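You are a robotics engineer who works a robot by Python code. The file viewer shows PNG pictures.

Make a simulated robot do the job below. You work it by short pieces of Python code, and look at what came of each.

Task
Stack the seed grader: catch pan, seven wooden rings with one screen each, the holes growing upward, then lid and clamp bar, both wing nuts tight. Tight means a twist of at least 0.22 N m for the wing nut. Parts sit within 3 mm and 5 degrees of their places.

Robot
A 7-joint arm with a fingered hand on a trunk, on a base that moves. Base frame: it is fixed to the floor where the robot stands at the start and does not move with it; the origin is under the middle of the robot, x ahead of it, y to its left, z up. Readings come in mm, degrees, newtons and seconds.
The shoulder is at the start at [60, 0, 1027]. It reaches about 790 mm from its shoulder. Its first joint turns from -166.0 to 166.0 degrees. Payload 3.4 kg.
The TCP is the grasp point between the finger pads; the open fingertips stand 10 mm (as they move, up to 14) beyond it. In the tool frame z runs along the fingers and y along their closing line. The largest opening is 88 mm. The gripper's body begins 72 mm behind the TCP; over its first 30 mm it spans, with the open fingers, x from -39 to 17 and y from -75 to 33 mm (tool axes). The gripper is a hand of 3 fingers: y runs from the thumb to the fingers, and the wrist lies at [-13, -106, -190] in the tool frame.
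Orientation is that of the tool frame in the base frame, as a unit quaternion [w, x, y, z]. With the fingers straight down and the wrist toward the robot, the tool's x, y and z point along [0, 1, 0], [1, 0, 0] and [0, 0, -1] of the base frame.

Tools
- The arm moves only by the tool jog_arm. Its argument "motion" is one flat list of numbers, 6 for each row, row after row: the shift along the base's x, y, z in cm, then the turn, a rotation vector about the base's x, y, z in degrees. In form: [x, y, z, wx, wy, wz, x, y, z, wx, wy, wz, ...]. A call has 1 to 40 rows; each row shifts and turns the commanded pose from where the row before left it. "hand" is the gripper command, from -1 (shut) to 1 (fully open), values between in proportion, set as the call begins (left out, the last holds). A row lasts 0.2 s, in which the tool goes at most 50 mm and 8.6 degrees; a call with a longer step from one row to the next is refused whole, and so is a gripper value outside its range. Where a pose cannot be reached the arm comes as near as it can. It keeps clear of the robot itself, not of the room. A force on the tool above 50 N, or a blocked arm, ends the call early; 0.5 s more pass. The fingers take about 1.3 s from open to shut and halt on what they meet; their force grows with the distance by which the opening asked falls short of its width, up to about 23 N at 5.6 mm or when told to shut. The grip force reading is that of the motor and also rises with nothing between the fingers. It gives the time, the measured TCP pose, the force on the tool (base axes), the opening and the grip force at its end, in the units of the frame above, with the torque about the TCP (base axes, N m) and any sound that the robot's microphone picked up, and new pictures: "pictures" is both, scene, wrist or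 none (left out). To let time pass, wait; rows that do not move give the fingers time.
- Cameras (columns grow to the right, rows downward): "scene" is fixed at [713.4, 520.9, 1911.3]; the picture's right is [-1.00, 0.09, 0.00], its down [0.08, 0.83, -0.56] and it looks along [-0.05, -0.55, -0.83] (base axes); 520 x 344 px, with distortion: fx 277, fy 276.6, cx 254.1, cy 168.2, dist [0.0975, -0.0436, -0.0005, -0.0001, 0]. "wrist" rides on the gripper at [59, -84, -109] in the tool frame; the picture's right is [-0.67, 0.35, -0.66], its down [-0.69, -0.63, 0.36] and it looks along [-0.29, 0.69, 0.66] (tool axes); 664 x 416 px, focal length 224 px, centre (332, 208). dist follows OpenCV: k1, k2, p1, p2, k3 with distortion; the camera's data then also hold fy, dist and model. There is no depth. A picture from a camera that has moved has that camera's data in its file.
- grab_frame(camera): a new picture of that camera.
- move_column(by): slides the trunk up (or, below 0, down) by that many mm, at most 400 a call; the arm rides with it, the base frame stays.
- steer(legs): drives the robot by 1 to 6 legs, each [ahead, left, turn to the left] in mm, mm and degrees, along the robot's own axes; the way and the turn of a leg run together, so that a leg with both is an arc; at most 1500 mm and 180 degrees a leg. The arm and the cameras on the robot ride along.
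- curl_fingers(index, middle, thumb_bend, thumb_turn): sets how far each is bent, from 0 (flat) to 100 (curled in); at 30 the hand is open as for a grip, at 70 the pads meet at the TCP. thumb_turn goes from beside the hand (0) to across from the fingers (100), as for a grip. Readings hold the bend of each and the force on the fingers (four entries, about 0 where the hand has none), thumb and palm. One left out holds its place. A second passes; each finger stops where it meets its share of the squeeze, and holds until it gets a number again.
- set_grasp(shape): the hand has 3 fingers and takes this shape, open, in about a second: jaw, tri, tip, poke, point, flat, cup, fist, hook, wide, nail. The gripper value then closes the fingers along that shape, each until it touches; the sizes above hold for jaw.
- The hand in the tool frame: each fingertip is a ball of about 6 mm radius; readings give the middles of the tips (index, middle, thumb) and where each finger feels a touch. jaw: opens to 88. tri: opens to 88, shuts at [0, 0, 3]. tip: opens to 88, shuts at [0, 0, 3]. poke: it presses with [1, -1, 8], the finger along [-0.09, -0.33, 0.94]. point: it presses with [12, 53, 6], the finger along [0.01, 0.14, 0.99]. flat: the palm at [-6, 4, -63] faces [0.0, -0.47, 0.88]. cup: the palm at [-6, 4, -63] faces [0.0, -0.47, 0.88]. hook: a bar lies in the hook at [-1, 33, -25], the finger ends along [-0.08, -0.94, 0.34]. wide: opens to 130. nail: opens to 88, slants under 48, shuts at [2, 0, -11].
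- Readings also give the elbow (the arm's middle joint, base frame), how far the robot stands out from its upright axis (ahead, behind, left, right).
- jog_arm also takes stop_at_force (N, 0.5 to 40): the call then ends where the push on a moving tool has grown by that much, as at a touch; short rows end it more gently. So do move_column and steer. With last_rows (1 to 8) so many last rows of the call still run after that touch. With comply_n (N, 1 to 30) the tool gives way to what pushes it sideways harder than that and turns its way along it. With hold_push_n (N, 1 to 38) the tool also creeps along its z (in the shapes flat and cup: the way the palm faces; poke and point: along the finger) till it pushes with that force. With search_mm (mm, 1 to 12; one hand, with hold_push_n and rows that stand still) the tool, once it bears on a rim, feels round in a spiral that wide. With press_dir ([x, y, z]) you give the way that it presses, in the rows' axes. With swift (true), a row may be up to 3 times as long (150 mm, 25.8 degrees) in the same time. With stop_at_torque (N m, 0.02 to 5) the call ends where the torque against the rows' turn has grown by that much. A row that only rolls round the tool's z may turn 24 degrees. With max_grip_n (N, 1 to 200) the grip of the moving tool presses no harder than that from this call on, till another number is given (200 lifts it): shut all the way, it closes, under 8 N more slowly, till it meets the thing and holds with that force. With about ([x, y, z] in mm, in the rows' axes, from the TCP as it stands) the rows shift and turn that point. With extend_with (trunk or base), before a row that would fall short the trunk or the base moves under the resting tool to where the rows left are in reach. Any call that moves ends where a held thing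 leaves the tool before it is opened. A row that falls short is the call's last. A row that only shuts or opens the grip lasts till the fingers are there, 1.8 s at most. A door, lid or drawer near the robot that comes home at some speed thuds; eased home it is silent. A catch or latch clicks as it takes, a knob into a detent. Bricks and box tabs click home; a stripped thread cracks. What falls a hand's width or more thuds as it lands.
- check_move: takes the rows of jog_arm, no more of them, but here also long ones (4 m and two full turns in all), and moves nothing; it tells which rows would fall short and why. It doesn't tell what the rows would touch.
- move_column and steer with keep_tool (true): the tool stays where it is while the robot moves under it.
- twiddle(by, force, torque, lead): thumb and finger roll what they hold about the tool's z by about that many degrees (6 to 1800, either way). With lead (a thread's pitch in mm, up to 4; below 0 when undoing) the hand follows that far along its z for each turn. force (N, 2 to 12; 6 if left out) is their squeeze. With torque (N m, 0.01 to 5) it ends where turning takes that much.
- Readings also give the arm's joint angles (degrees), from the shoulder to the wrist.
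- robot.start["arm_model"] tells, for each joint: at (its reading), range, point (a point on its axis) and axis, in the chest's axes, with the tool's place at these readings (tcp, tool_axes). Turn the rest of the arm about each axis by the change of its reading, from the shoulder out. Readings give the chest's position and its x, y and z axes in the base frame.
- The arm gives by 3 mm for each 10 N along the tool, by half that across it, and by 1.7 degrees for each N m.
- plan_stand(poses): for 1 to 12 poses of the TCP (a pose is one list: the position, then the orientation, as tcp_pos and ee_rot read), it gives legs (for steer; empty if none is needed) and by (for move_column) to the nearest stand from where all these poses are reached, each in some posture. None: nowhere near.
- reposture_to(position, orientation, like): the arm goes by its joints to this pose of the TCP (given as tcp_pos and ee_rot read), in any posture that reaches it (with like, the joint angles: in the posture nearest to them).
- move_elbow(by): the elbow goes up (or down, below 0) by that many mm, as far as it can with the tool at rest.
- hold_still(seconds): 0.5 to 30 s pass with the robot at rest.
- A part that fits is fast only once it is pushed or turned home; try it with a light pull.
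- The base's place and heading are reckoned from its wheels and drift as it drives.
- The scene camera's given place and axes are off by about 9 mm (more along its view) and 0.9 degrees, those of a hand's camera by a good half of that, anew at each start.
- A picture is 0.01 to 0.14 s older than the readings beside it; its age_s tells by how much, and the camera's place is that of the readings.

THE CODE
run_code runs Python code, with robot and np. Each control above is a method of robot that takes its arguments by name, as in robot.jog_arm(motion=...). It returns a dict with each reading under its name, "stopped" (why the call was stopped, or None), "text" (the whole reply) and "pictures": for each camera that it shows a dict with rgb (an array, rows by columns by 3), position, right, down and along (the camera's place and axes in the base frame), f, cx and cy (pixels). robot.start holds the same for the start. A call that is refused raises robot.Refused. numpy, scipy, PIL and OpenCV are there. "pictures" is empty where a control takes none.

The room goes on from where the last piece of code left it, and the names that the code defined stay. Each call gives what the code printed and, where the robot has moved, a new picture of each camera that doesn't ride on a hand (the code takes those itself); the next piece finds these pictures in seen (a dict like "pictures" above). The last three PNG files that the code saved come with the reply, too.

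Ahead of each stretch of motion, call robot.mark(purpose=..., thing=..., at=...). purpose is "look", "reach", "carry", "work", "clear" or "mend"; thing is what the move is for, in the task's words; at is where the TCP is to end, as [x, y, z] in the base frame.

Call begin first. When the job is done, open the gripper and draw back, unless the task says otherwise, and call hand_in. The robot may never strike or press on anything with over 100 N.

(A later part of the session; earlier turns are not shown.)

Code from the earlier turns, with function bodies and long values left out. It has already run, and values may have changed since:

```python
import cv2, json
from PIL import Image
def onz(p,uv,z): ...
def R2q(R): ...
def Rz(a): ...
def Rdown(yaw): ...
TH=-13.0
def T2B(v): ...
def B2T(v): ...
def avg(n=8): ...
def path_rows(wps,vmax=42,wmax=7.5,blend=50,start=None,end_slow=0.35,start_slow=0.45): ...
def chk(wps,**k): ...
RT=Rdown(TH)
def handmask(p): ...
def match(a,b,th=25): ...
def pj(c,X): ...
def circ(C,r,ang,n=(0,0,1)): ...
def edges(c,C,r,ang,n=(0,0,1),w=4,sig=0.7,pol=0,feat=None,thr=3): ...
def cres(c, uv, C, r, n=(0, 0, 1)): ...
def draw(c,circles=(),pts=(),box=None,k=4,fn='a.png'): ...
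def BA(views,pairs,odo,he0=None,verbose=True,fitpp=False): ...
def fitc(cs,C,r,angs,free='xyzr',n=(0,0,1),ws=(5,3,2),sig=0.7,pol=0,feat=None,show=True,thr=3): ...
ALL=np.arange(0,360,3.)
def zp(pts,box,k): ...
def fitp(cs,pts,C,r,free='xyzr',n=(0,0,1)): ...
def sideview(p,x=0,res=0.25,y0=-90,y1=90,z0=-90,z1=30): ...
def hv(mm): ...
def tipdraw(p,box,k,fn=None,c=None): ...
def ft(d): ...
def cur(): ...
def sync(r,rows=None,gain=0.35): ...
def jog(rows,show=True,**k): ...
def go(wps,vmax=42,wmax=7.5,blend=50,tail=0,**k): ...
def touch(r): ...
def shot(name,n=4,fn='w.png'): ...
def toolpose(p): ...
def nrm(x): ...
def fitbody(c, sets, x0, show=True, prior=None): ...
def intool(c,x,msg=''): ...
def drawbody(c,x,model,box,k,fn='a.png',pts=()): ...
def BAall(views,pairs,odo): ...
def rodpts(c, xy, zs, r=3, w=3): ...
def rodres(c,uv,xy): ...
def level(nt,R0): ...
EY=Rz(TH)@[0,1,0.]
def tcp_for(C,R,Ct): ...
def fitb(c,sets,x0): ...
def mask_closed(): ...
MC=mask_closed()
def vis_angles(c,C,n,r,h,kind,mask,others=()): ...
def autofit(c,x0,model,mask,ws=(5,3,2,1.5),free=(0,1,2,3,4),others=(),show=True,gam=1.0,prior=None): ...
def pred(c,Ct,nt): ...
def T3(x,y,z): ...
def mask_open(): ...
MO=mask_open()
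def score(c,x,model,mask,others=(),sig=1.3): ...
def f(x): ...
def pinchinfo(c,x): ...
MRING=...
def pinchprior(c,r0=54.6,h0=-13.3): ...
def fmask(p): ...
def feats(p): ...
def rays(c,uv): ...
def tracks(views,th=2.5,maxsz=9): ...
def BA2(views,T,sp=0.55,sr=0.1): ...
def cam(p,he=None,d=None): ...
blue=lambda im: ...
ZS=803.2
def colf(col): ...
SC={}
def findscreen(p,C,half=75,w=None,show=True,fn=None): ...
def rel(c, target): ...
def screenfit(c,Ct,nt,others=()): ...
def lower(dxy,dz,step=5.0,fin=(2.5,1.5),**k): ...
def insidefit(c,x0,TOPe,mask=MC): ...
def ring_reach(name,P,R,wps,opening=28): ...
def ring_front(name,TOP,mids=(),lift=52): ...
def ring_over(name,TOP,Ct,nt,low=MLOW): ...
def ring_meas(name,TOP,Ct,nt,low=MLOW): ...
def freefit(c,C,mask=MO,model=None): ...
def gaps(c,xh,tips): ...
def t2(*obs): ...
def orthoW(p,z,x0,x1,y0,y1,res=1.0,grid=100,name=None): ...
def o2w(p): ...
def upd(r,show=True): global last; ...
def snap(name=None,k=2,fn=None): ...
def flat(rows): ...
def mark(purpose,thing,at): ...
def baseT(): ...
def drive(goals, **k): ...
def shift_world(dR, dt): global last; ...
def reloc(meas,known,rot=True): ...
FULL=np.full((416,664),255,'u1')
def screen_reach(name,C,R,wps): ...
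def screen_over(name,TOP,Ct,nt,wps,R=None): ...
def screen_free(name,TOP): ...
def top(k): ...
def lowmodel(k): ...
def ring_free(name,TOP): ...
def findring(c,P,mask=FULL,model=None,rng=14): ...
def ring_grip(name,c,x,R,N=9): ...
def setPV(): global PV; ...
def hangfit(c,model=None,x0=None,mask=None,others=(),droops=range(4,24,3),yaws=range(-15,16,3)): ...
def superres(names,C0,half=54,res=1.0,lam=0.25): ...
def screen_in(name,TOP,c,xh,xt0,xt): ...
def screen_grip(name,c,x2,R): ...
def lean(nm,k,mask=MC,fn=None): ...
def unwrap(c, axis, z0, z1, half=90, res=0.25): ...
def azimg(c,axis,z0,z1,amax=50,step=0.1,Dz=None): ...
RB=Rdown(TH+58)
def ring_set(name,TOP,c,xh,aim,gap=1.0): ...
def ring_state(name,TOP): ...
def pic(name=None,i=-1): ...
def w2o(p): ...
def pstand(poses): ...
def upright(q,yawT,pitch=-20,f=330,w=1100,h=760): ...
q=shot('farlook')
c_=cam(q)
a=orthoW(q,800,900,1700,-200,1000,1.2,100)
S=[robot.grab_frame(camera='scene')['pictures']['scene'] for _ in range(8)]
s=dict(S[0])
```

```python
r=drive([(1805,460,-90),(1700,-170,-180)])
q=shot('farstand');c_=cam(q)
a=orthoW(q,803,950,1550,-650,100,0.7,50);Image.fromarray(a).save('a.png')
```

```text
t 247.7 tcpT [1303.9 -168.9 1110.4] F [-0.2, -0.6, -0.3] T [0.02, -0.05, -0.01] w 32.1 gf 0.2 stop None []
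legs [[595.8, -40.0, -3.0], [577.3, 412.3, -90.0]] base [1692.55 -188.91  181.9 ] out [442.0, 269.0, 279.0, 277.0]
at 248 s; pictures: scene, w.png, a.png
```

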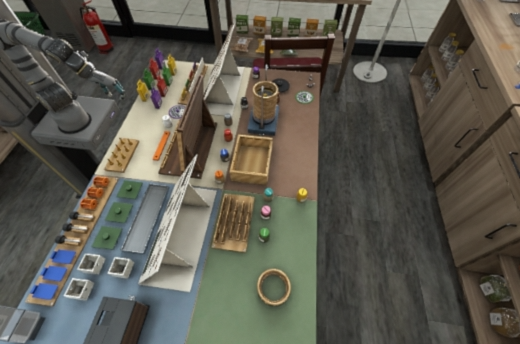

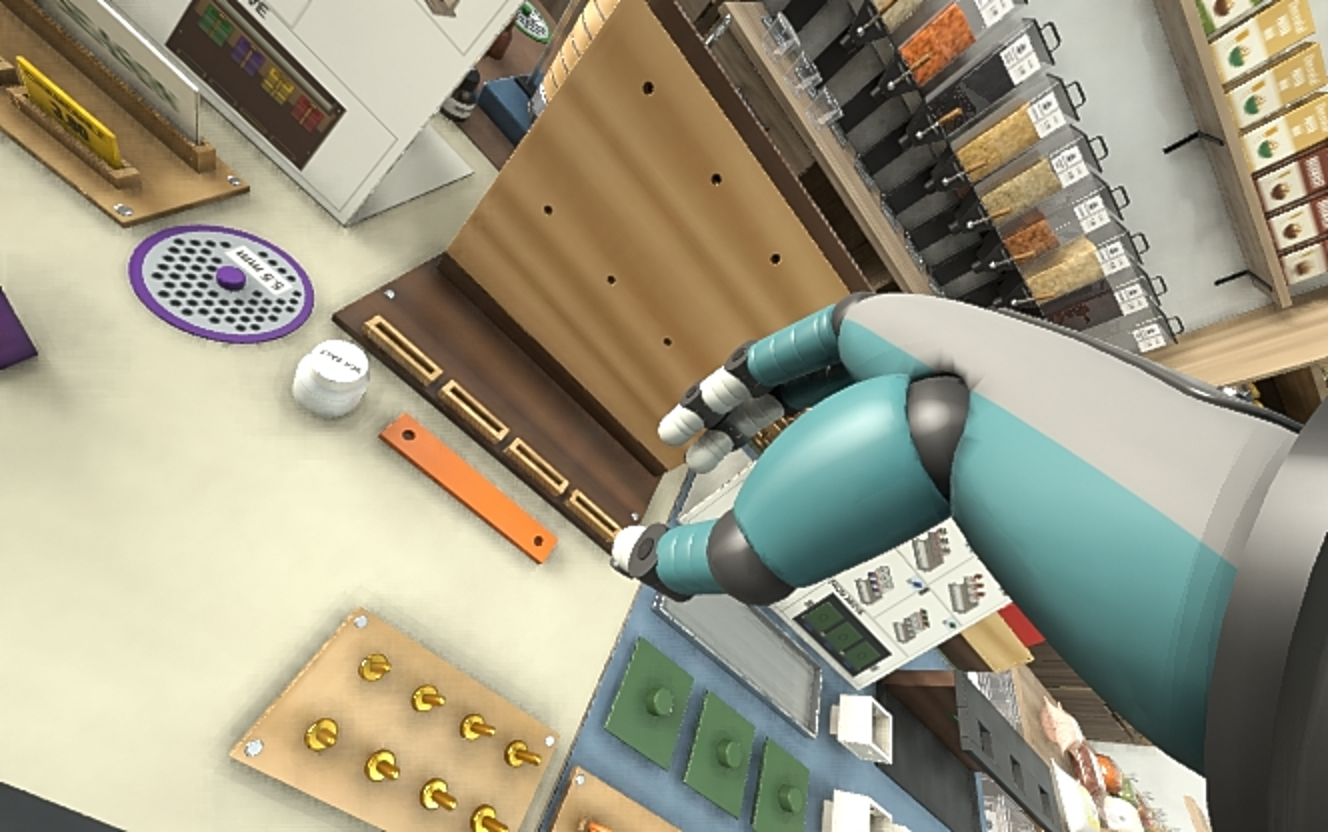

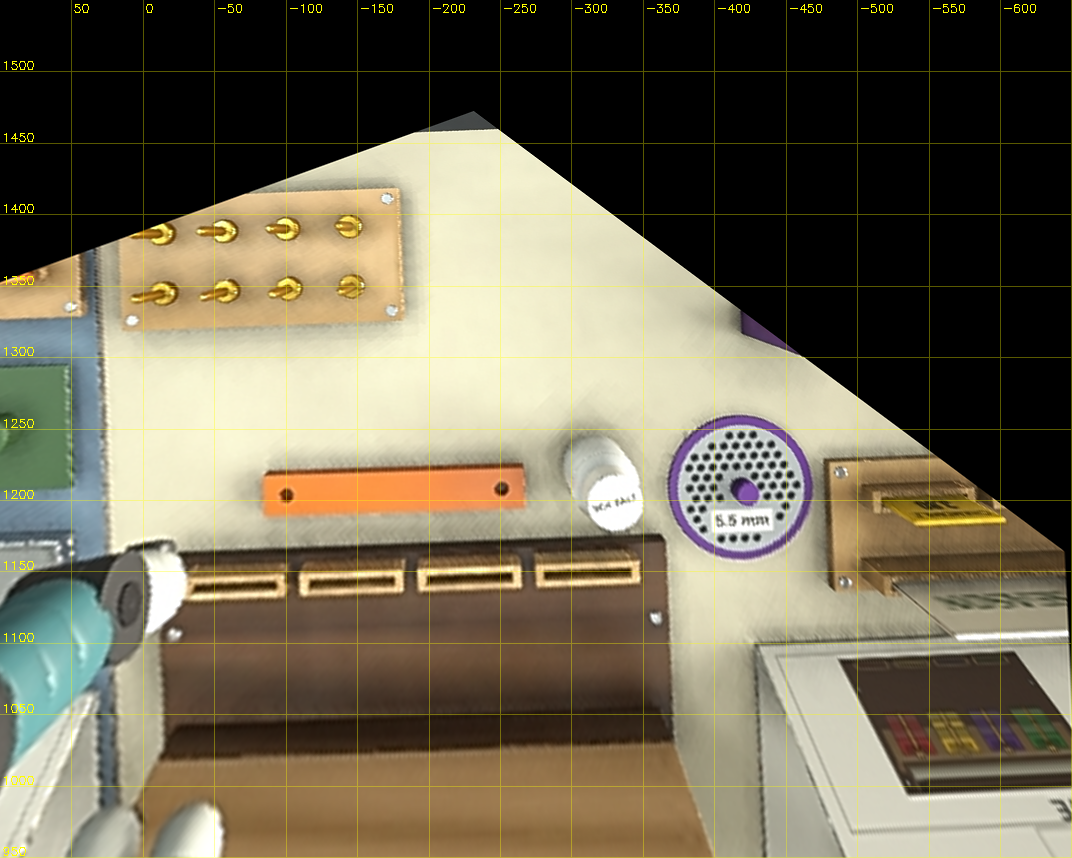

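```python
C=findscreen(q,T3(1208,-417,ZS),w=MO);print(B2T(C))
h1=onz(c_,np.array([[204.3,217.3]]),806)[0];h2=onz(c_,np.array([[269.2,270.3]]),806)[0];print(B2T(h1),B2T(h2),np.linalg.norm(h1-h2))
# board's front edge gives the heading
e1=onz(c_,np.array([[166.5,159.]]),808)[0];e2=onz(c_,np.array([[305,277.]]),808)[0]
u=B2T(h2-h1);ang=np.degrees(np.arctan2(-u[0],u[1]));u2=B2T(e2-e1);print(ang,np.degrees(np.arctan2(-u2[0],u2[1])))
known=np.array(SC['purple'],float)
reloc([C,C+Rz(1.6)@(300*EY)],[known,known+300*EY])
print(baseT(),B2T(cur()[0]))
c_=cam(q);BARH=[onz(c_,np.array([u_]),806)[0] for u_ in ([204.3,217.3],[269.2,270.3])];print([B2T(b) for b in BARH])
name='5.5 mm screen (purple)'
RP=Rdown(TH+247)
res=screen_reach(name,known,RP,[(T3(1190,-325,950),Rdown(TH+238))])
print(B2T(res[1][:3]))
Image.fromarray(res[0]['rgb']).resize((1328,832),Image.BICUBIC).save('w.png')
```

```text
C [1083.85 -679.41  803.2 ] tilt [0. 0.] | tool C [246.36 100.56 307.52] droop 0.2 side -0.0 med 0.18 n 338 inl 0.88
[1208.9  -418.18  803.2 ]
[1209.23 -249.98  806.  ] [1204.66 -100.26  806.  ] 149.79716160753873
1.7477796486738642 1.9730682528564711
reloc [-24.24  55.34] turn -1.60 res [[-0.0, 0.0], [-0.0, 0.0]]
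[1658.51 -154.1   180.3 ] [1270.56 -123.27 1110.4 ]
[array([1173.67, -201.65,  806.  ]), array([1173.28,  -51.85,  806.  ])]
13 rows: every row is in reach
fingertips at the last pose, as now bent (base frame): [[1074.0, -705.0, 809.0], [1063.0, -697.0, 810.0], [1096.0, -664.0, 810.0]]
t 250.8 tcpT [1171.7 -370.4  850.6] F [0.4, 0.3, 0.0] T [0.0, 0.02, 0.01] w 32.1 gf 0.0 stop None []
  err [ 2.05  0.24 -2.3 ] [ 0.14 -0.29  0.21] joints [3.1, 33.7, 22.6, 101.6, 36.3, 28.6, -82.8] chest z 1027.2
C [1056.46 -622.52  804.33] tilt [0. 0.] | tool C [-1.76 -1.3  47.69] droop -0.2 side 0.1 med 0.19 n 298 inl 0.98
[1169.42 -368.92  804.33]
at 251 s; pictures: scene, a.png, w.png
```

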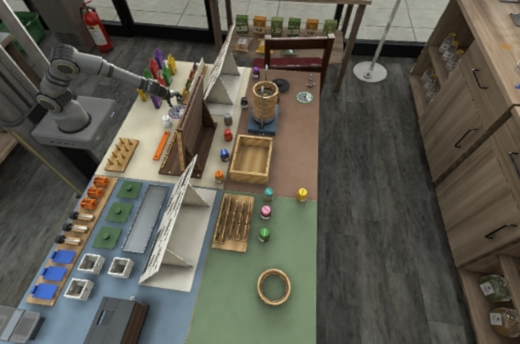

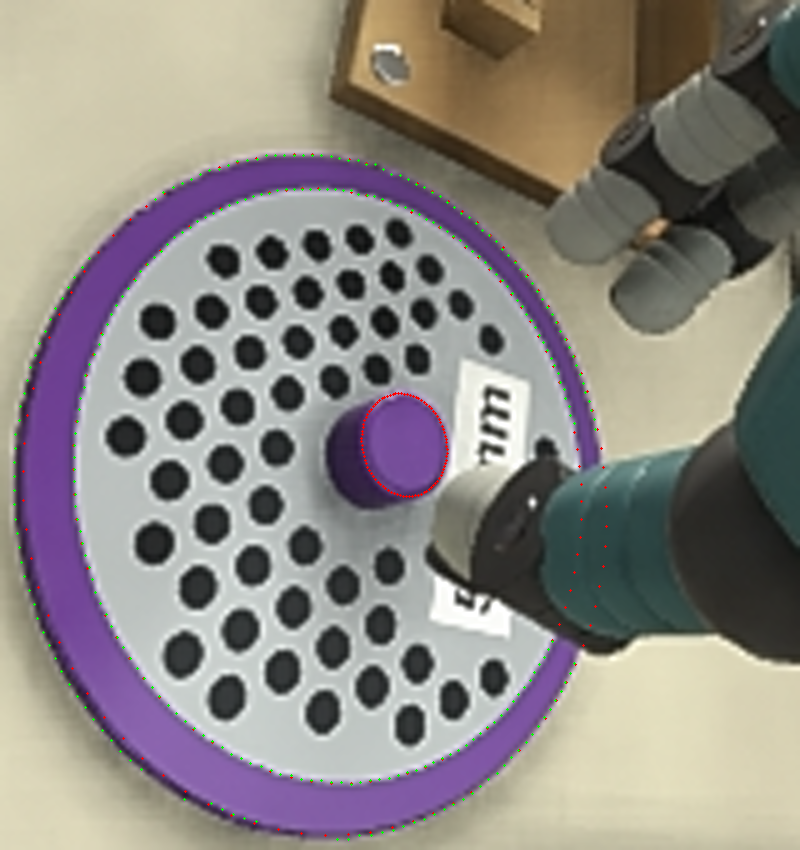

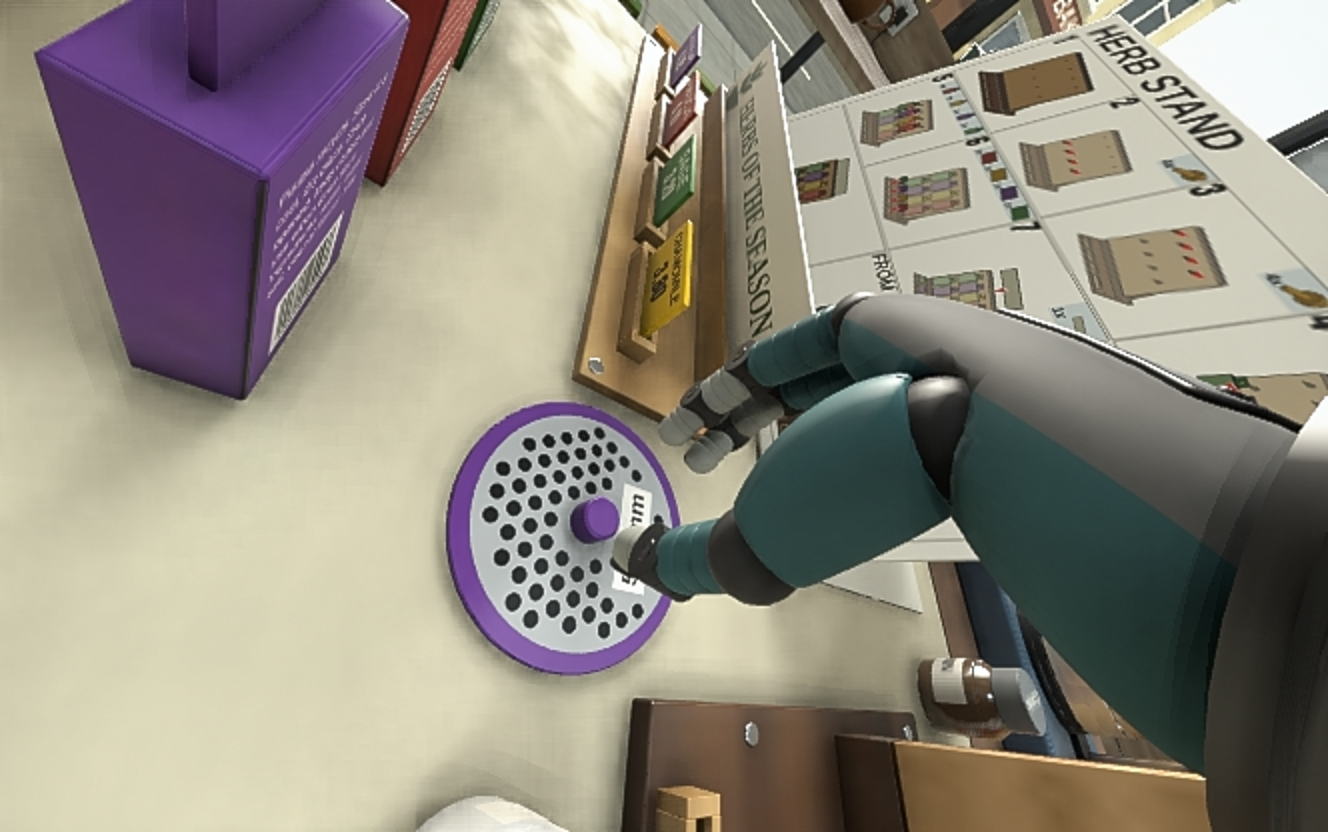

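```python
c,x2=res
Ct,nt=screen_grip(name,c,x2,RP)
p0,R0=cur();b=baseT()
RF=Rdown(TH+b[2]);trav=T3(b[0]-385,b[1],1110)
mark('carry',name,top(6)+[0,0,-7])
r=go([(p0+[0,0,105],R0),(T3(1215,-270,1020),Rdown(TH+220)),(trav,RF)],vmax=36,blend=45);touch(r)
q=shot('purple_travel',fn=None);c=cam(q);xh,E=screenfit(c,Ct,nt);Ct,nt=intool(c,xh)
```

```text
t 252.2 tcpT [1170.2 -370.7  815.2] F [0.1, 0.2, -0.1] T [-0.01, -0.02, -0.02] w 32.1 gf 0.0 stop None []
  err [-0.39 -0.45  1.49] [ 0.14 -0.29  0.21] joints [4.5, 39.7, 24.2, 101.0, 37.1, 24.3, -87.1] chest z 1027.2
t 253.8 tcpT [1170.2 -370.6  815.2] F [-0.6, 0.3, 0.5] T [-0.02, -0.04, 0.01] w 8.6 gf 5.4 stop None []
{'bend': [68.0, 69.0, 62.0, 100.0], 'finger forces': [4.7, 1.4, 0.1, 0.0, 5.7, 0.1], 'fingertips': [[5.1, 7.2, 4.0], [-9.0, 7.4, 3.0], [-0.2, -14.2, 2.3]], 'touch': [[3.0, 4.1, 3.6], [-6.9, 3.1, 3.0], [-1.2, -11.3, 2.2]]}
C [1058.14 -621.14  803.56] tilt [-0.33 -0.1 ] | tool C [-0.47 -3.17 11.4 ] droop 0.0 side -0.1 med 0.22 n 258 inl 0.99
C [1058.14 -621.14  803.56] tilt [-0.33 -0.1 ] | tool C [-0.47 -3.17 11.4 ] droop 0.0 side -0.1 
t 258.0 tcpT [1272.4 -154.9 1109.7] F [0.1, -0.4, 0.3] T [-0.06, -0.04, 0.01] w 6.1 gf 5.0 stop None []
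  err [-1.51 -0.56 -0.3 ] [-0.05  0.25 -0.02] joints [24.6, -28.6, 13.9, 119.2, 16.3, 52.7, -16.0] chest z 1026.9
{'bend': [67.0, 69.0, 63.0, 100.0], 'finger forces': [5.0, 2.6, 0.0, 0.0, 6.0, 0.0], 'fingertips': [[5.1, 7.2, 4.0], [-9.0, 7.4, 3.0], [-0.6, -13.9, 3.4]], 'touch': [[2.4, 4.1, 3.9], [-6.3, 3.7, 2.9], [-1.1, -9.2, 2.7]]}
C [1208.06 -436.37 1098.01] tilt [-1.53 -1.49] | tool C [-1.37 -2.78 11.48] droop 1.3 side 1.9 med 0.21 n 256 inl 0.98
C [1208.06 -436.37 1098.01] tilt [-1.53 -1.49] | tool C [-1.37 -2.78 11.48] droop 1.3 side 1.9
at 258 s; pictures: scene, c.png
```

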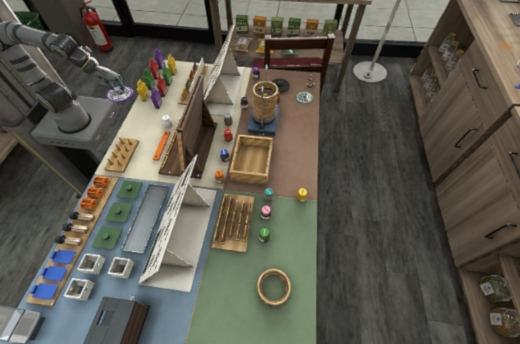

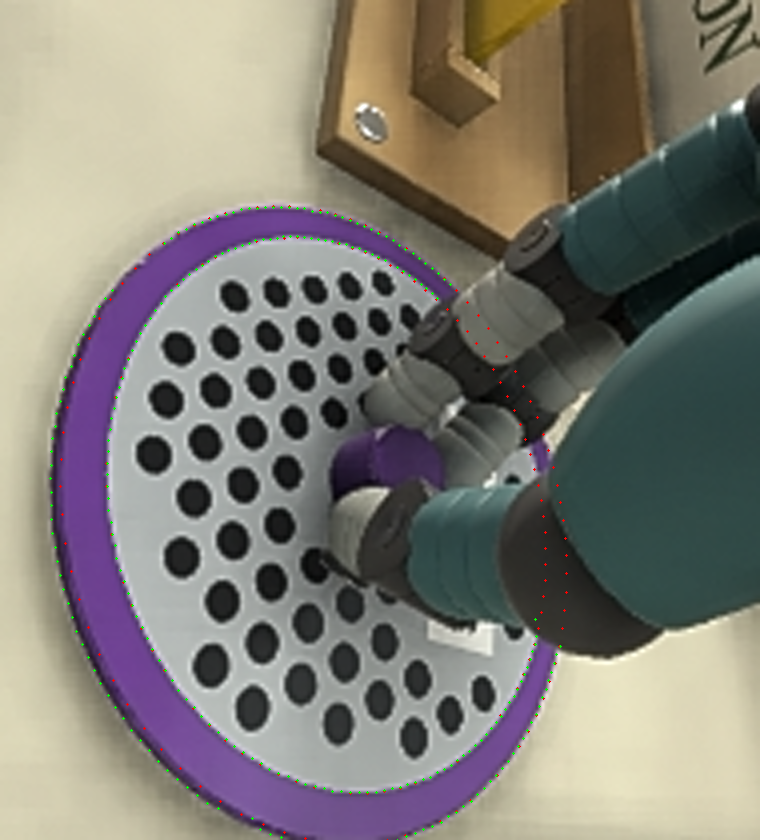

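```python
r=drive([(1675,560,180)]);touch(r)
q=shot('purple_travel2',fn=None);c=cam(q);xh,E=screenfit(c,Ct,nt);Ct,nt=intool(c,xh)
```

```text
t 262.0 tcpT [1284.6  565.1 1109.8] F [-0.7, 0.5, -0.6] T [-0.01, -0.04, -0.01] w 7.6 gf 5.2 stop None []
legs [[-18.2, -714.0, -0.3]] base [1669.42  564.84  179.9 ] out [428.0, 266.0, 256.0, 271.0]
{'bend': [67.0, 70.0, 62.0, 100.0], 'finger forces': [5.8, 2.1, 0.0, 0.0, 6.0, 0.1], 'fingertips': [[5.1, 7.2, 4.0], [-9.0, 7.4, 3.0], [0.4, -14.4, 2.0]], 'touch': [[2.3, 4.6, 3.6], [-6.4, 3.4, 3.6], [-1.3, -10.5, 1.6]]}
C [1382.37  262.56 1098.07] tilt [-2.88 -1.06] | tool C [-1.23 -3.19 11.24] droop 2.8 side 1.9 med 0.17 n 250 inl 0.98
C [1382.37  262.56 1098.07] tilt [-2.88 -1.06] | tool C [-1.23 -3.19 11.24] droop 2.8 side 1.9
at 262 s; pictures: scene
```

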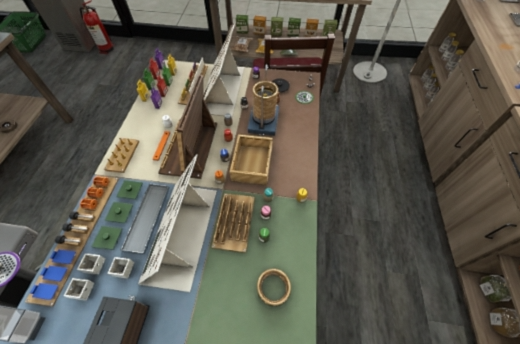

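```python
r=drive([(1800,1020,270),(1450,1355,360),(220,1355,360),(60,1180,360),(75,800,360)]);touch(r)
q=shot('corner2');c=cam(q);xh,E=screenfit(c,Ct,nt);Ct,nt=intool(c,xh)
a=orthoW(q,800,300,1500,-100,1100,1.3,100);Image.fromarray(a).save('b.png')
```

```text
t 279.2 tcpT [ 475.6  845.3 1108.4] F [-0.5, 1.1, -0.9] T [-0.01, 0.02, -0.01] w 7.2 gf 5.8 stop None []
legs [[-459.9, -255.4, 90.1], [-538.0, -11.8, 90.0], [-1230.0, -0.0, 0.0], [-160.0, -175.0, 0.0], [15.0, -380.0, 0.0]] base [ 88.99 858.04  -1.9 ] out [428.0, 276.0, 269.0, 280.0]
{'bend': [68.0, 69.0, 63.0, 100.0], 'finger forces': [4.8, 2.6, 0.0, 0.1, 5.5, 0.1], 'fingertips': [[6.3, 6.1, 3.9], [-9.0, 7.4, 3.0], [-0.5, -14.0, 2.0]], 'touch': [[4.1, 3.9, 3.8], [-5.7, 4.1, 2.8], [-0.3, -10.6, 3.6]]}
C [ 650.86  716.56 1097.33] tilt [ 1.35 -0.85] | tool C [-0.64 -2.59 11.32] droop 1.7 side -0.3 med 0.19 n 254 inl 0.96
C [ 650.86  716.56 1097.33] tilt [ 1.35 -0.85] | tool C [-0.64 -2.59 11.32] droop 1.7 side -0.3
at 279 s; pictures: scene, w.png, b.png
```

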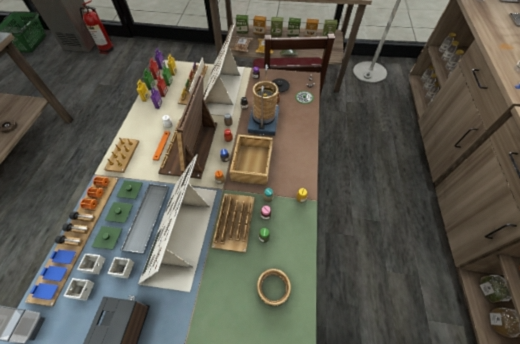

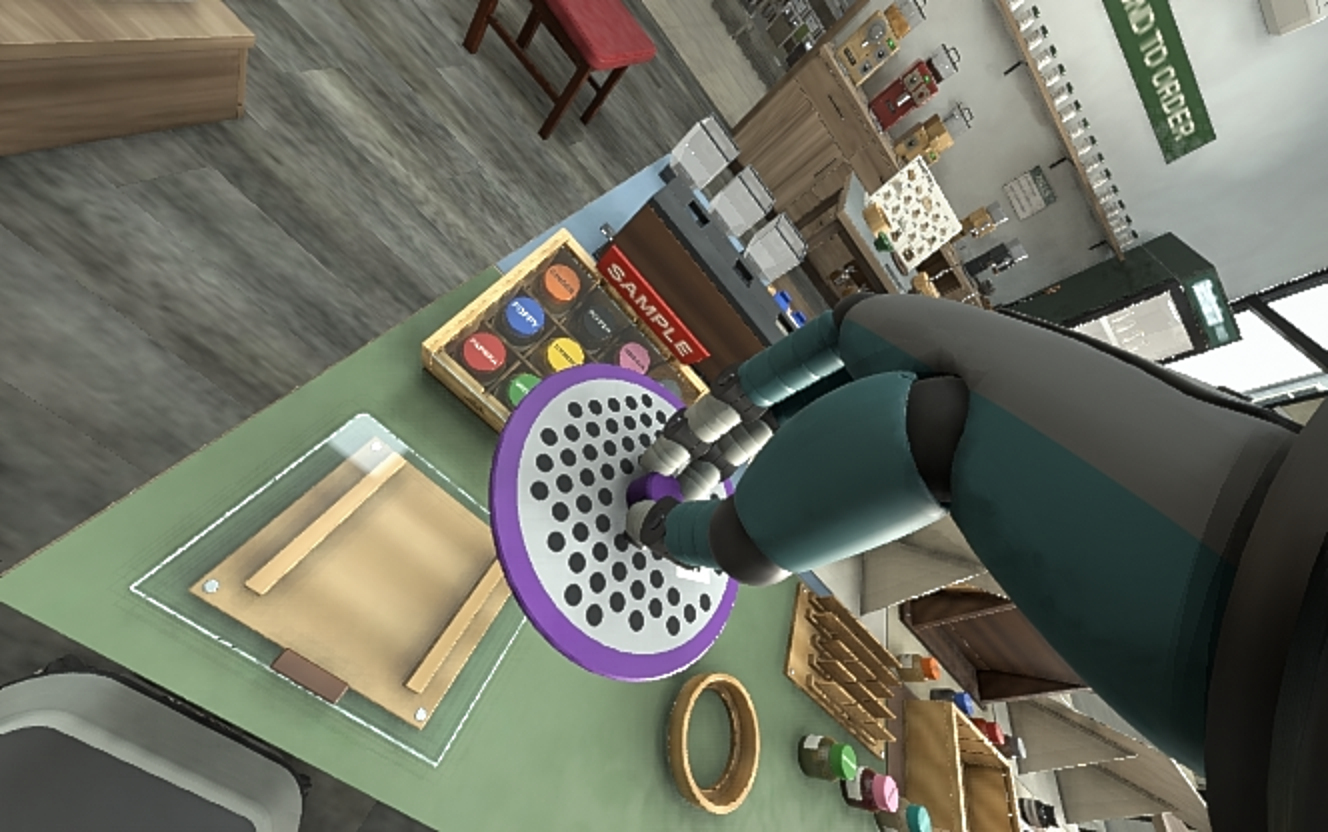

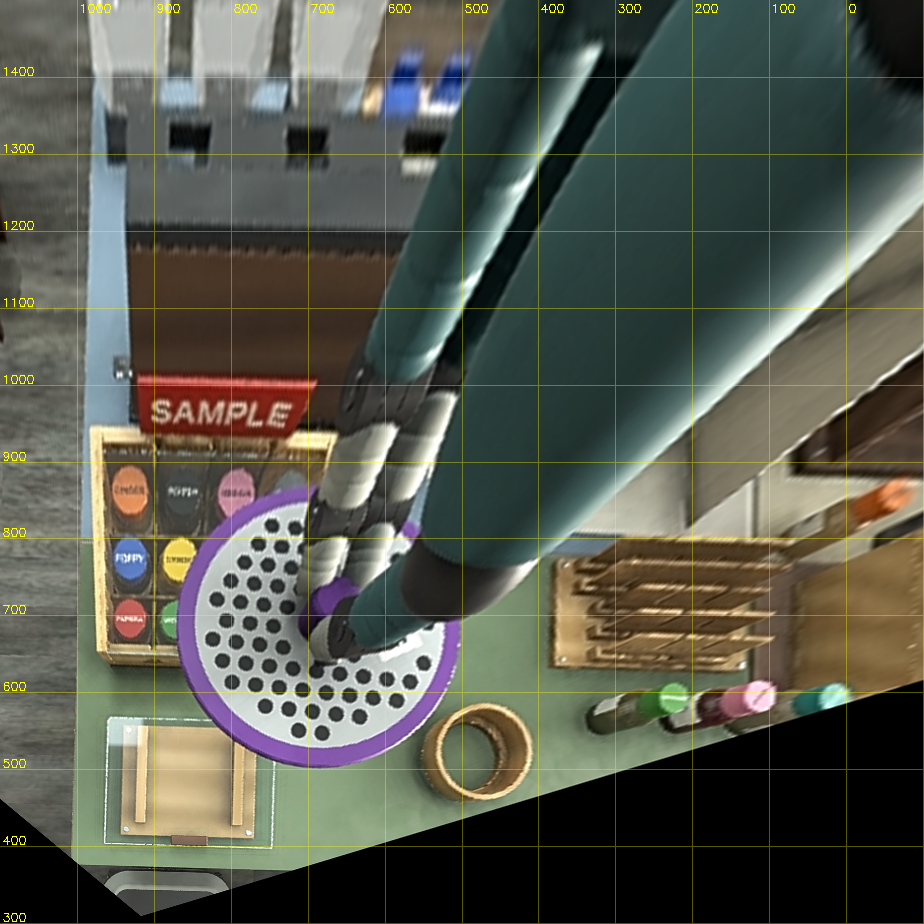

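```python
qe=pic('endlook');ce=cam(qe);c=cam(q)
A=[(211,585,810),(376,446,810),(420,714,810),(793,672,808)];Bq=[(220,511,810),(374,393,810),(421,639,810),(780,625,808)]
ma=[onz(c,np.array([[u/2-.25,v/2-.25]]),z)[0] for u,v,z in A];mb=[onz(ce,np.array([[u/2-.25,v/2-.25]]),z)[0] for u,v,z in Bq]
re=findring(ce,T3(563,441,830.3),MO);print('ring in endlook',B2T(re))
rn=findring(c,T3(518,492,830.3),FULL);print('ring now',B2T(rn))
PB7=T3(564.5,441.6,830.3)
mb=[m+(PB7-re)*[1,1,0] for m in mb]
CORNER_PTS=mb
reloc(ma+[rn],mb+[PB7]);print(baseT())
r=drive([(155,-155,0)]);touch(r)
q=shot('S1c');c=cam(q);xh,E=screenfit(c,Ct,nt);Ct,nt=intool(c,xh)
a=orthoW(q,1014,500,900,-650,-150,0.5,50);Image.fromarray(a).save('b.png')
```

```text
C [646.3  307.34 830.3 ] tilt [0. 0.] | tool C [-307.53   87.97  280.56] droop 0.2 side 0.1 med 0.36 n 455 inl 0.82
ring in endlook [560.6  444.85 830.3 ]
C [613.98 375.3  830.3 ] tilt [0. 0.] | tool C [-340.98   45.82  277.68] droop 0.2 side 0.1 med 0.33 n 463 inl 0.86
ring now [513.82 503.79 830.3 ]
reloc [ 30.19 -71.  ] turn 1.45 res [[0.16, 0.53], [-0.07, 0.85], [-0.31, 0.49], [0.39, -1.93], [-0.17, 0.06]]
[130.68 785.03  -0.45]
t 284.2 tcpT [ 539.9 -156.  1109.6] F [-0.2, -0.1, -0.7] T [0.02, 0.02, 0.01] w 6.9 gf 5.6 stop None []
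legs [[28.0, -939.9, 0.5]] base [ 150.59 -154.15    0.05] out [428.0, 275.0, 272.0, 273.0]
{'bend': [68.0, 69.0, 63.0, 100.0], 'finger forces': [4.1, 1.8, 0.0, 0.1, 4.9, 0.0], 'fingertips': [[5.0, 6.5, 3.8], [-10.0, 7.3, 3.2], [-0.5, -14.0, 2.0]], 'touch': [[3.4, 4.9, 3.9], [-7.0, 4.3, 2.8], [-0.8, -10.2, 3.7]]}
C [ 488.43 -273.98 1098.31] tilt [2.1  0.23] | tool C [-1.19 -2.39 11.34] droop 2.3 side 0.8 med 0.19 n 256 inl 0.96
C [ 488.43 -273.98 1098.31] tilt [2.1  0.23] | tool C [-1.19 -2.39 11.34] droop 2.3 side 0.8
at 284 s; pictures: scene, w.png, b.png
```

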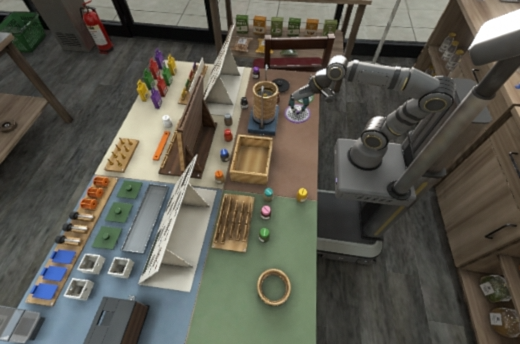

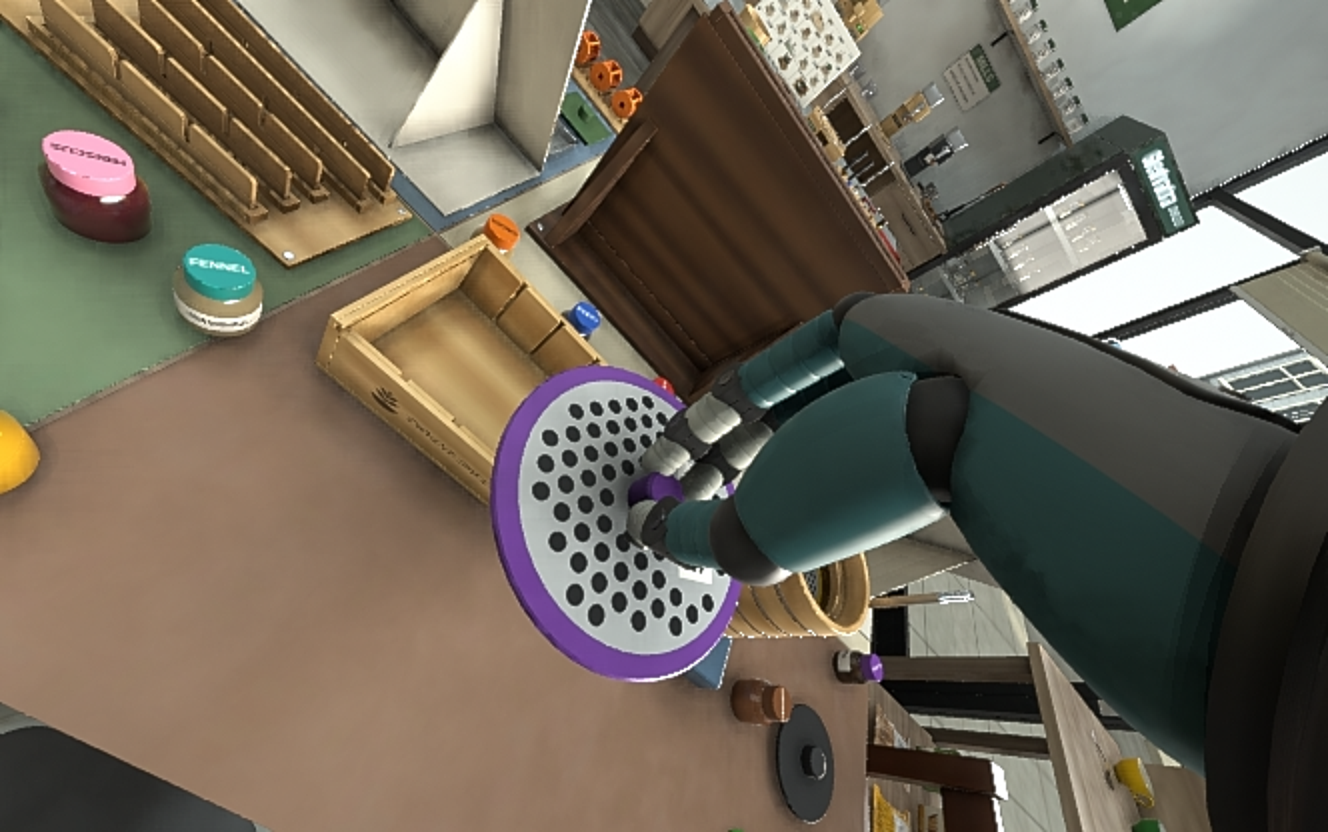

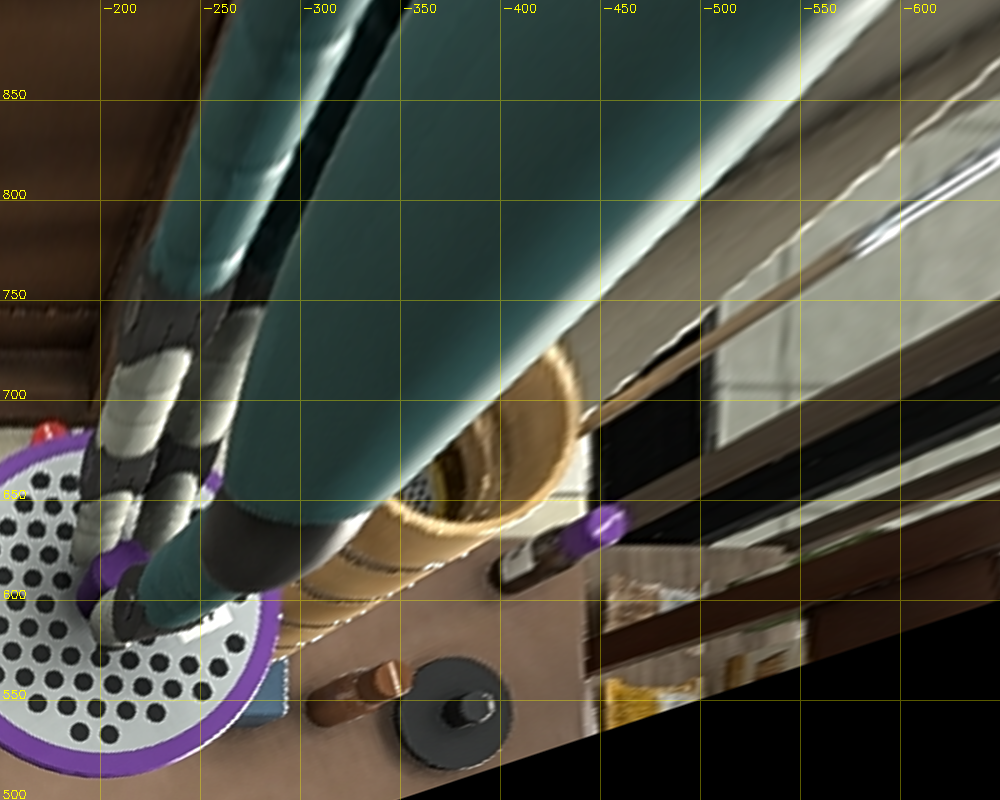

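```python
m=MC.copy();cv2.fillPoly(m,[np.round(pj(c,circ(xh[:3],53,ALL))).astype('i4')],0)
r6=findring(c,np.r_[T3(690,-381,0)[:2],1014],m,model=[(57.8,0,'all'),(51.8,0,'near'),(52.6,0,'far')],rng=8);print(B2T(r6))
draw(c,[(r6,57.8),(r6,52)],[],(340,250,480,350),6,'b.png')
reloc([r6],[top(6)],rot=False);print(baseT())
wps=[(T3(590,-360,1075),RT)]
c,xh,xt0,xt=screen_over(name,top(6),Ct,nt,wps)
```

```text
C [ 587.24 -526.69 1014.  ] tilt [0. 0.] | tool C [-225.72  149.77   96.03] droop 0.3 side 0.1 med 0.20 n 152 inl 0.86
[ 690.67 -381.09 1014.  ]
reloc [8.3  3.57] turn 0.00 res [[0.0, 0.0]]
[ 157.88 -148.81    0.05]
11 rows: every row is in reach
fingertips at the last pose, as now bent (base frame): [[564.0, -523.0, 1003.0], [560.0, -537.0, 1004.0], [542.0, -523.0, 1005.0]]
t 287.5 tcpT [ 700.1 -374.5 1037.9] F [0.0, 0.3, -1.1] T [0.02, 0.03, -0.01] w 6.7 gf 8.2 stop None []
  err [-0.19  0.11 -0.44] [ 0.05 -0.25  0.18] joints [25.7, 23.1, -9.5, 78.3, 30.8, 50.5, -47.3] chest z 1026.6
{'bend': [68.0, 69.0, 63.0, 100.0], 'finger forces': [5.6, 3.6, 0.1, 0.1, 7.0, 0.0], 'fingertips': [[5.0, 6.5, 3.8], [-9.3, 6.9, 3.3], [-0.5, -14.0, 2.0]], 'touch': [[3.1, 5.0, 3.5], [-7.2, 3.8, 2.4], [-0.9, -8.5, 2.9]]}
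C [ 595.38 -523.64 1026.31] tilt [ 2.23 -0.11] | tool C [-1.29 -2.19 11.32] droop 2.4 side 0.5 med 0.22 n 252 inl 0.88
C [ 594.34 -522.2  1014.  ] tilt [0. 0.] | tool C [-0.15 -3.56 23.63] droop 0.2 side 0.2 med 0.21 n 141 inl 0.87
C [ 594.29 -522.07 1014.51] tilt [0. 0.] | tool C [-0.03 -3.65 23.12] droop 0.2 side 0.2 med 0.15 n 143 inl 0.85
ring - screen [ -1.04   1.44 -12.31] [ -1.1    1.57 -11.8 ]
at 287 s; pictures: scene, b.png, a.png
```

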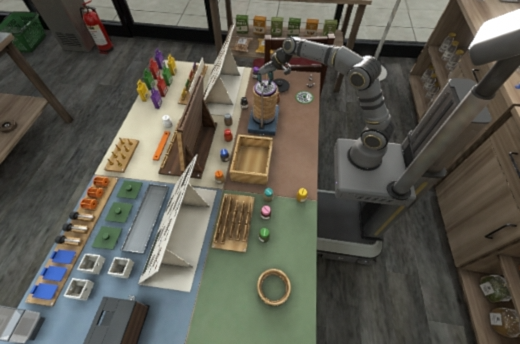

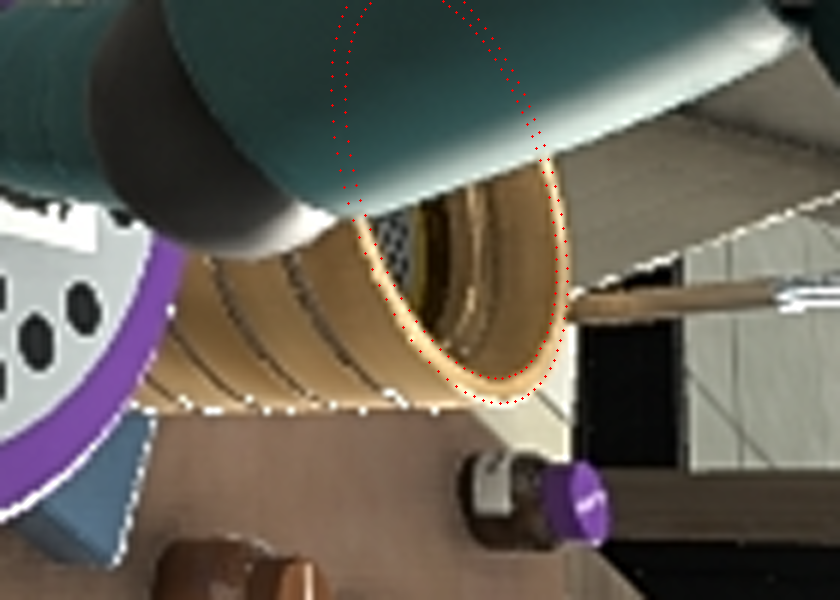

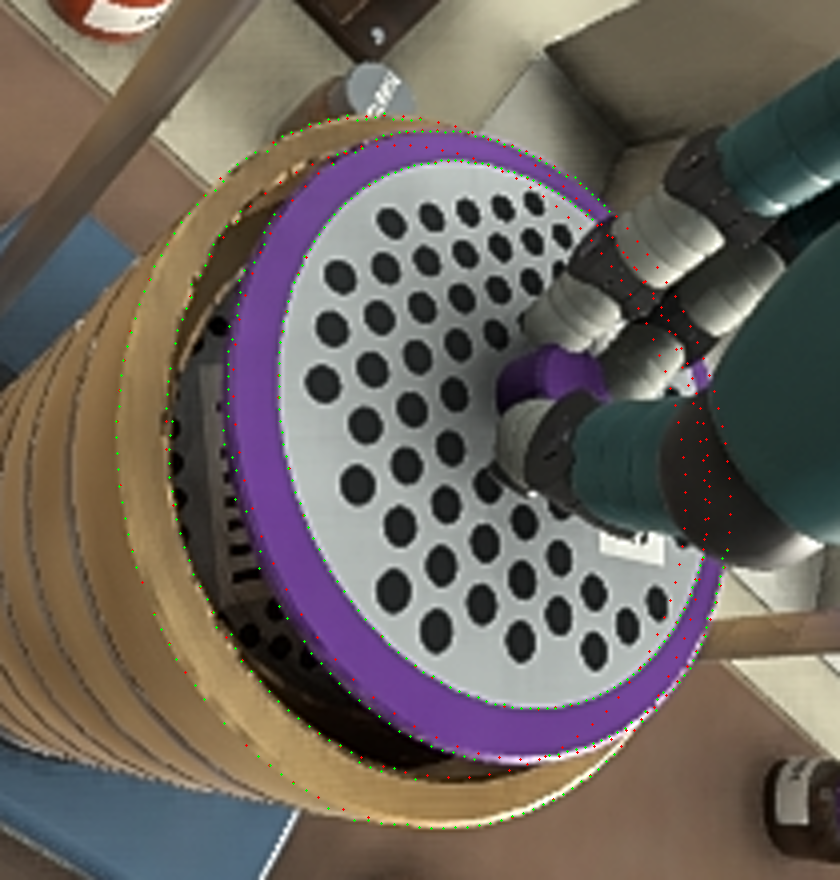

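```python
AX=0.5*(xt0[:2]+xt[:2])
xs,xt2=screen_in(name,top(6),c,xh,xt0,xt)
```

```text
C [ 595.38 -523.64 1026.31] tilt [ 2.23 -0.11] | tool C [-1.29 -2.19 11.32] droop 2.4 side 0.5 
[ -1.07   1.5  -28.86]
t 289.3 tcpT [ 698.7 -375.3 1009.1] F [0.1, -0.2, -0.7] T [0.0, -0.02, 0.03] w 6.7 gf 8.0 stop None []
{'bend': [68.0, 69.0, 63.0, 100.0], 'finger forces': [5.7, 3.6, 0.0, 0.1, 7.0, 0.0], 'fingertips': [[5.0, 6.5, 3.8], [-9.3, 6.9, 3.3], [-0.5, -14.0, 2.0]], 'touch': [[2.8, 4.9, 3.6], [-6.6, 4.0, 2.5], [-1.0, -9.0, 2.8]]}
C [ 594.39 -522.87 1013.13] tilt [0. 0.] | tool C [-1.71 -1.85 -4.09] droop 0.2 side 0.2 med 0.42 n 283 inl 0.81
C [ 594.22 -522.26  997.86] tilt [ 2.1  -0.42] | tool C [-1.21 -2.19 11.18] droop 2.3 side 0.2 med 0.14 n 170 inl 0.96
screen - ring [ -0.17   0.6  -15.27] tilt [ 2.1  -0.42]
at 289 s; pictures: scene, b.png
```

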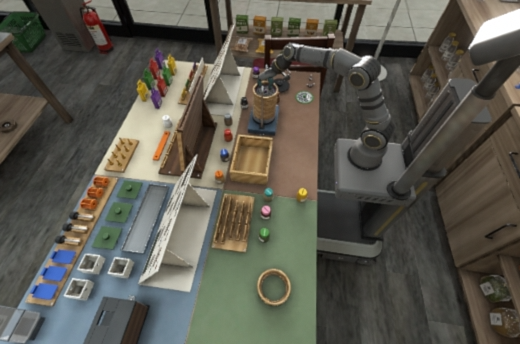

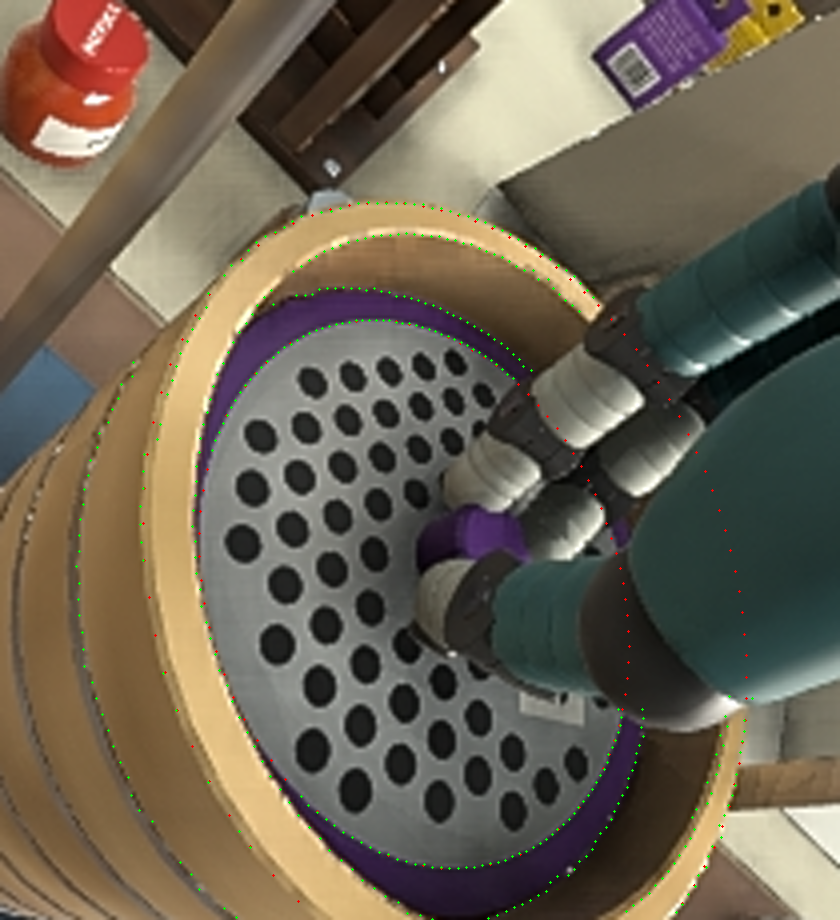

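```python
xs,xt2=screen_free(name,top(6))
assert abs(xs[2]-xt2[2]+17)<1.2 and np.degrees(np.hypot(*xs[3:]))<1.2
p0,R0=cur()
name='wooden ring 7'
wps=[(p0+[0,0,48],R0),(T3(590,-360,1058),Rdown(TH+3)),(T3(520,80,985),Rdown(TH+38))]
P=PB7+[0,0,0]
g=P+RB@[2,-55,0]+[0,0,-9]
t=chk(wps+[(g+[0,0,45],RB),(g,RB)]);assert 'every row' in t
mark('reach',name,g)
go(wps+[(g+[0,0,45],RB)],blend=35,hand=hv(28))
W=shot(name+'_hover',fn=None);c=cam(W)
P2=findring(c,P,MO)
x,E=autofit(c,np.r_[P2,0,0],MRING[:5],MO,ws=(2,1.5),free=(0,1,2));print(B2T(x[:3]))
drawbody(c,x,[(57.8,0),(52,-21)],(220,130,400,310),5,'a.png',E)
```

```text
t 290.7 tcpT [ 698.7 -375.8 1009. ] F [-0.7, 0.1, 0.2] T [0.03, -0.04, -0.02] w 25.5 gf 0.0 stop None []
C [ 594.22 -522.95 1013.17] tilt [0. 0.] | tool C [-1.27 -1.99 -4.19] droop 0.2 side 0.2 med 0.39 n 277 inl 0.81
C [ 594.21 -522.96  996.19] tilt [ 0.11 -0.15] | tool C [-1.34 -2.05 12.79] droop 0.3 side 0.1 med 0.15 n 141 inl 0.96
screen - ring [ -0.01  -0.01 -16.98] tilt [ 0.11 -0.15]
26 rows: every row is in reach
fingertips at the last pose, as now bent (base frame): [[576.0, 282.0, 817.0], [586.0, 271.0, 817.0], [550.0, 249.0, 818.0]]
t 296.2 tcpT [532.2 395.7 864.8] F [0.6, 0.3, 0.6] T [0.01, 0.01, 0.01] w 25.6 gf 0.1 stop None []
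  err [-1.51  0.07 -1.5 ] [-0.32  0.13 -0.54] joints [-38.8, 58.2, 38.2, 63.1, -52.6, 35.1, 29.4] chest z 1026.0
C [652.05 303.5  830.3 ] tilt [0. 0.] | tool C [-4.55 57.74 34.95] droop -0.2 side -0.0 med 0.49 n 298 inl 0.74
C [651.58 303.06 830.96] tilt [0. 0.] | tool C [-4.53 57.1  34.29] droop -0.2 side -0.0 med 0.41 n 297 inl 0.70
[566.71 441.87 830.96]
at 296 s; pictures: scene, b.png, a.png
```

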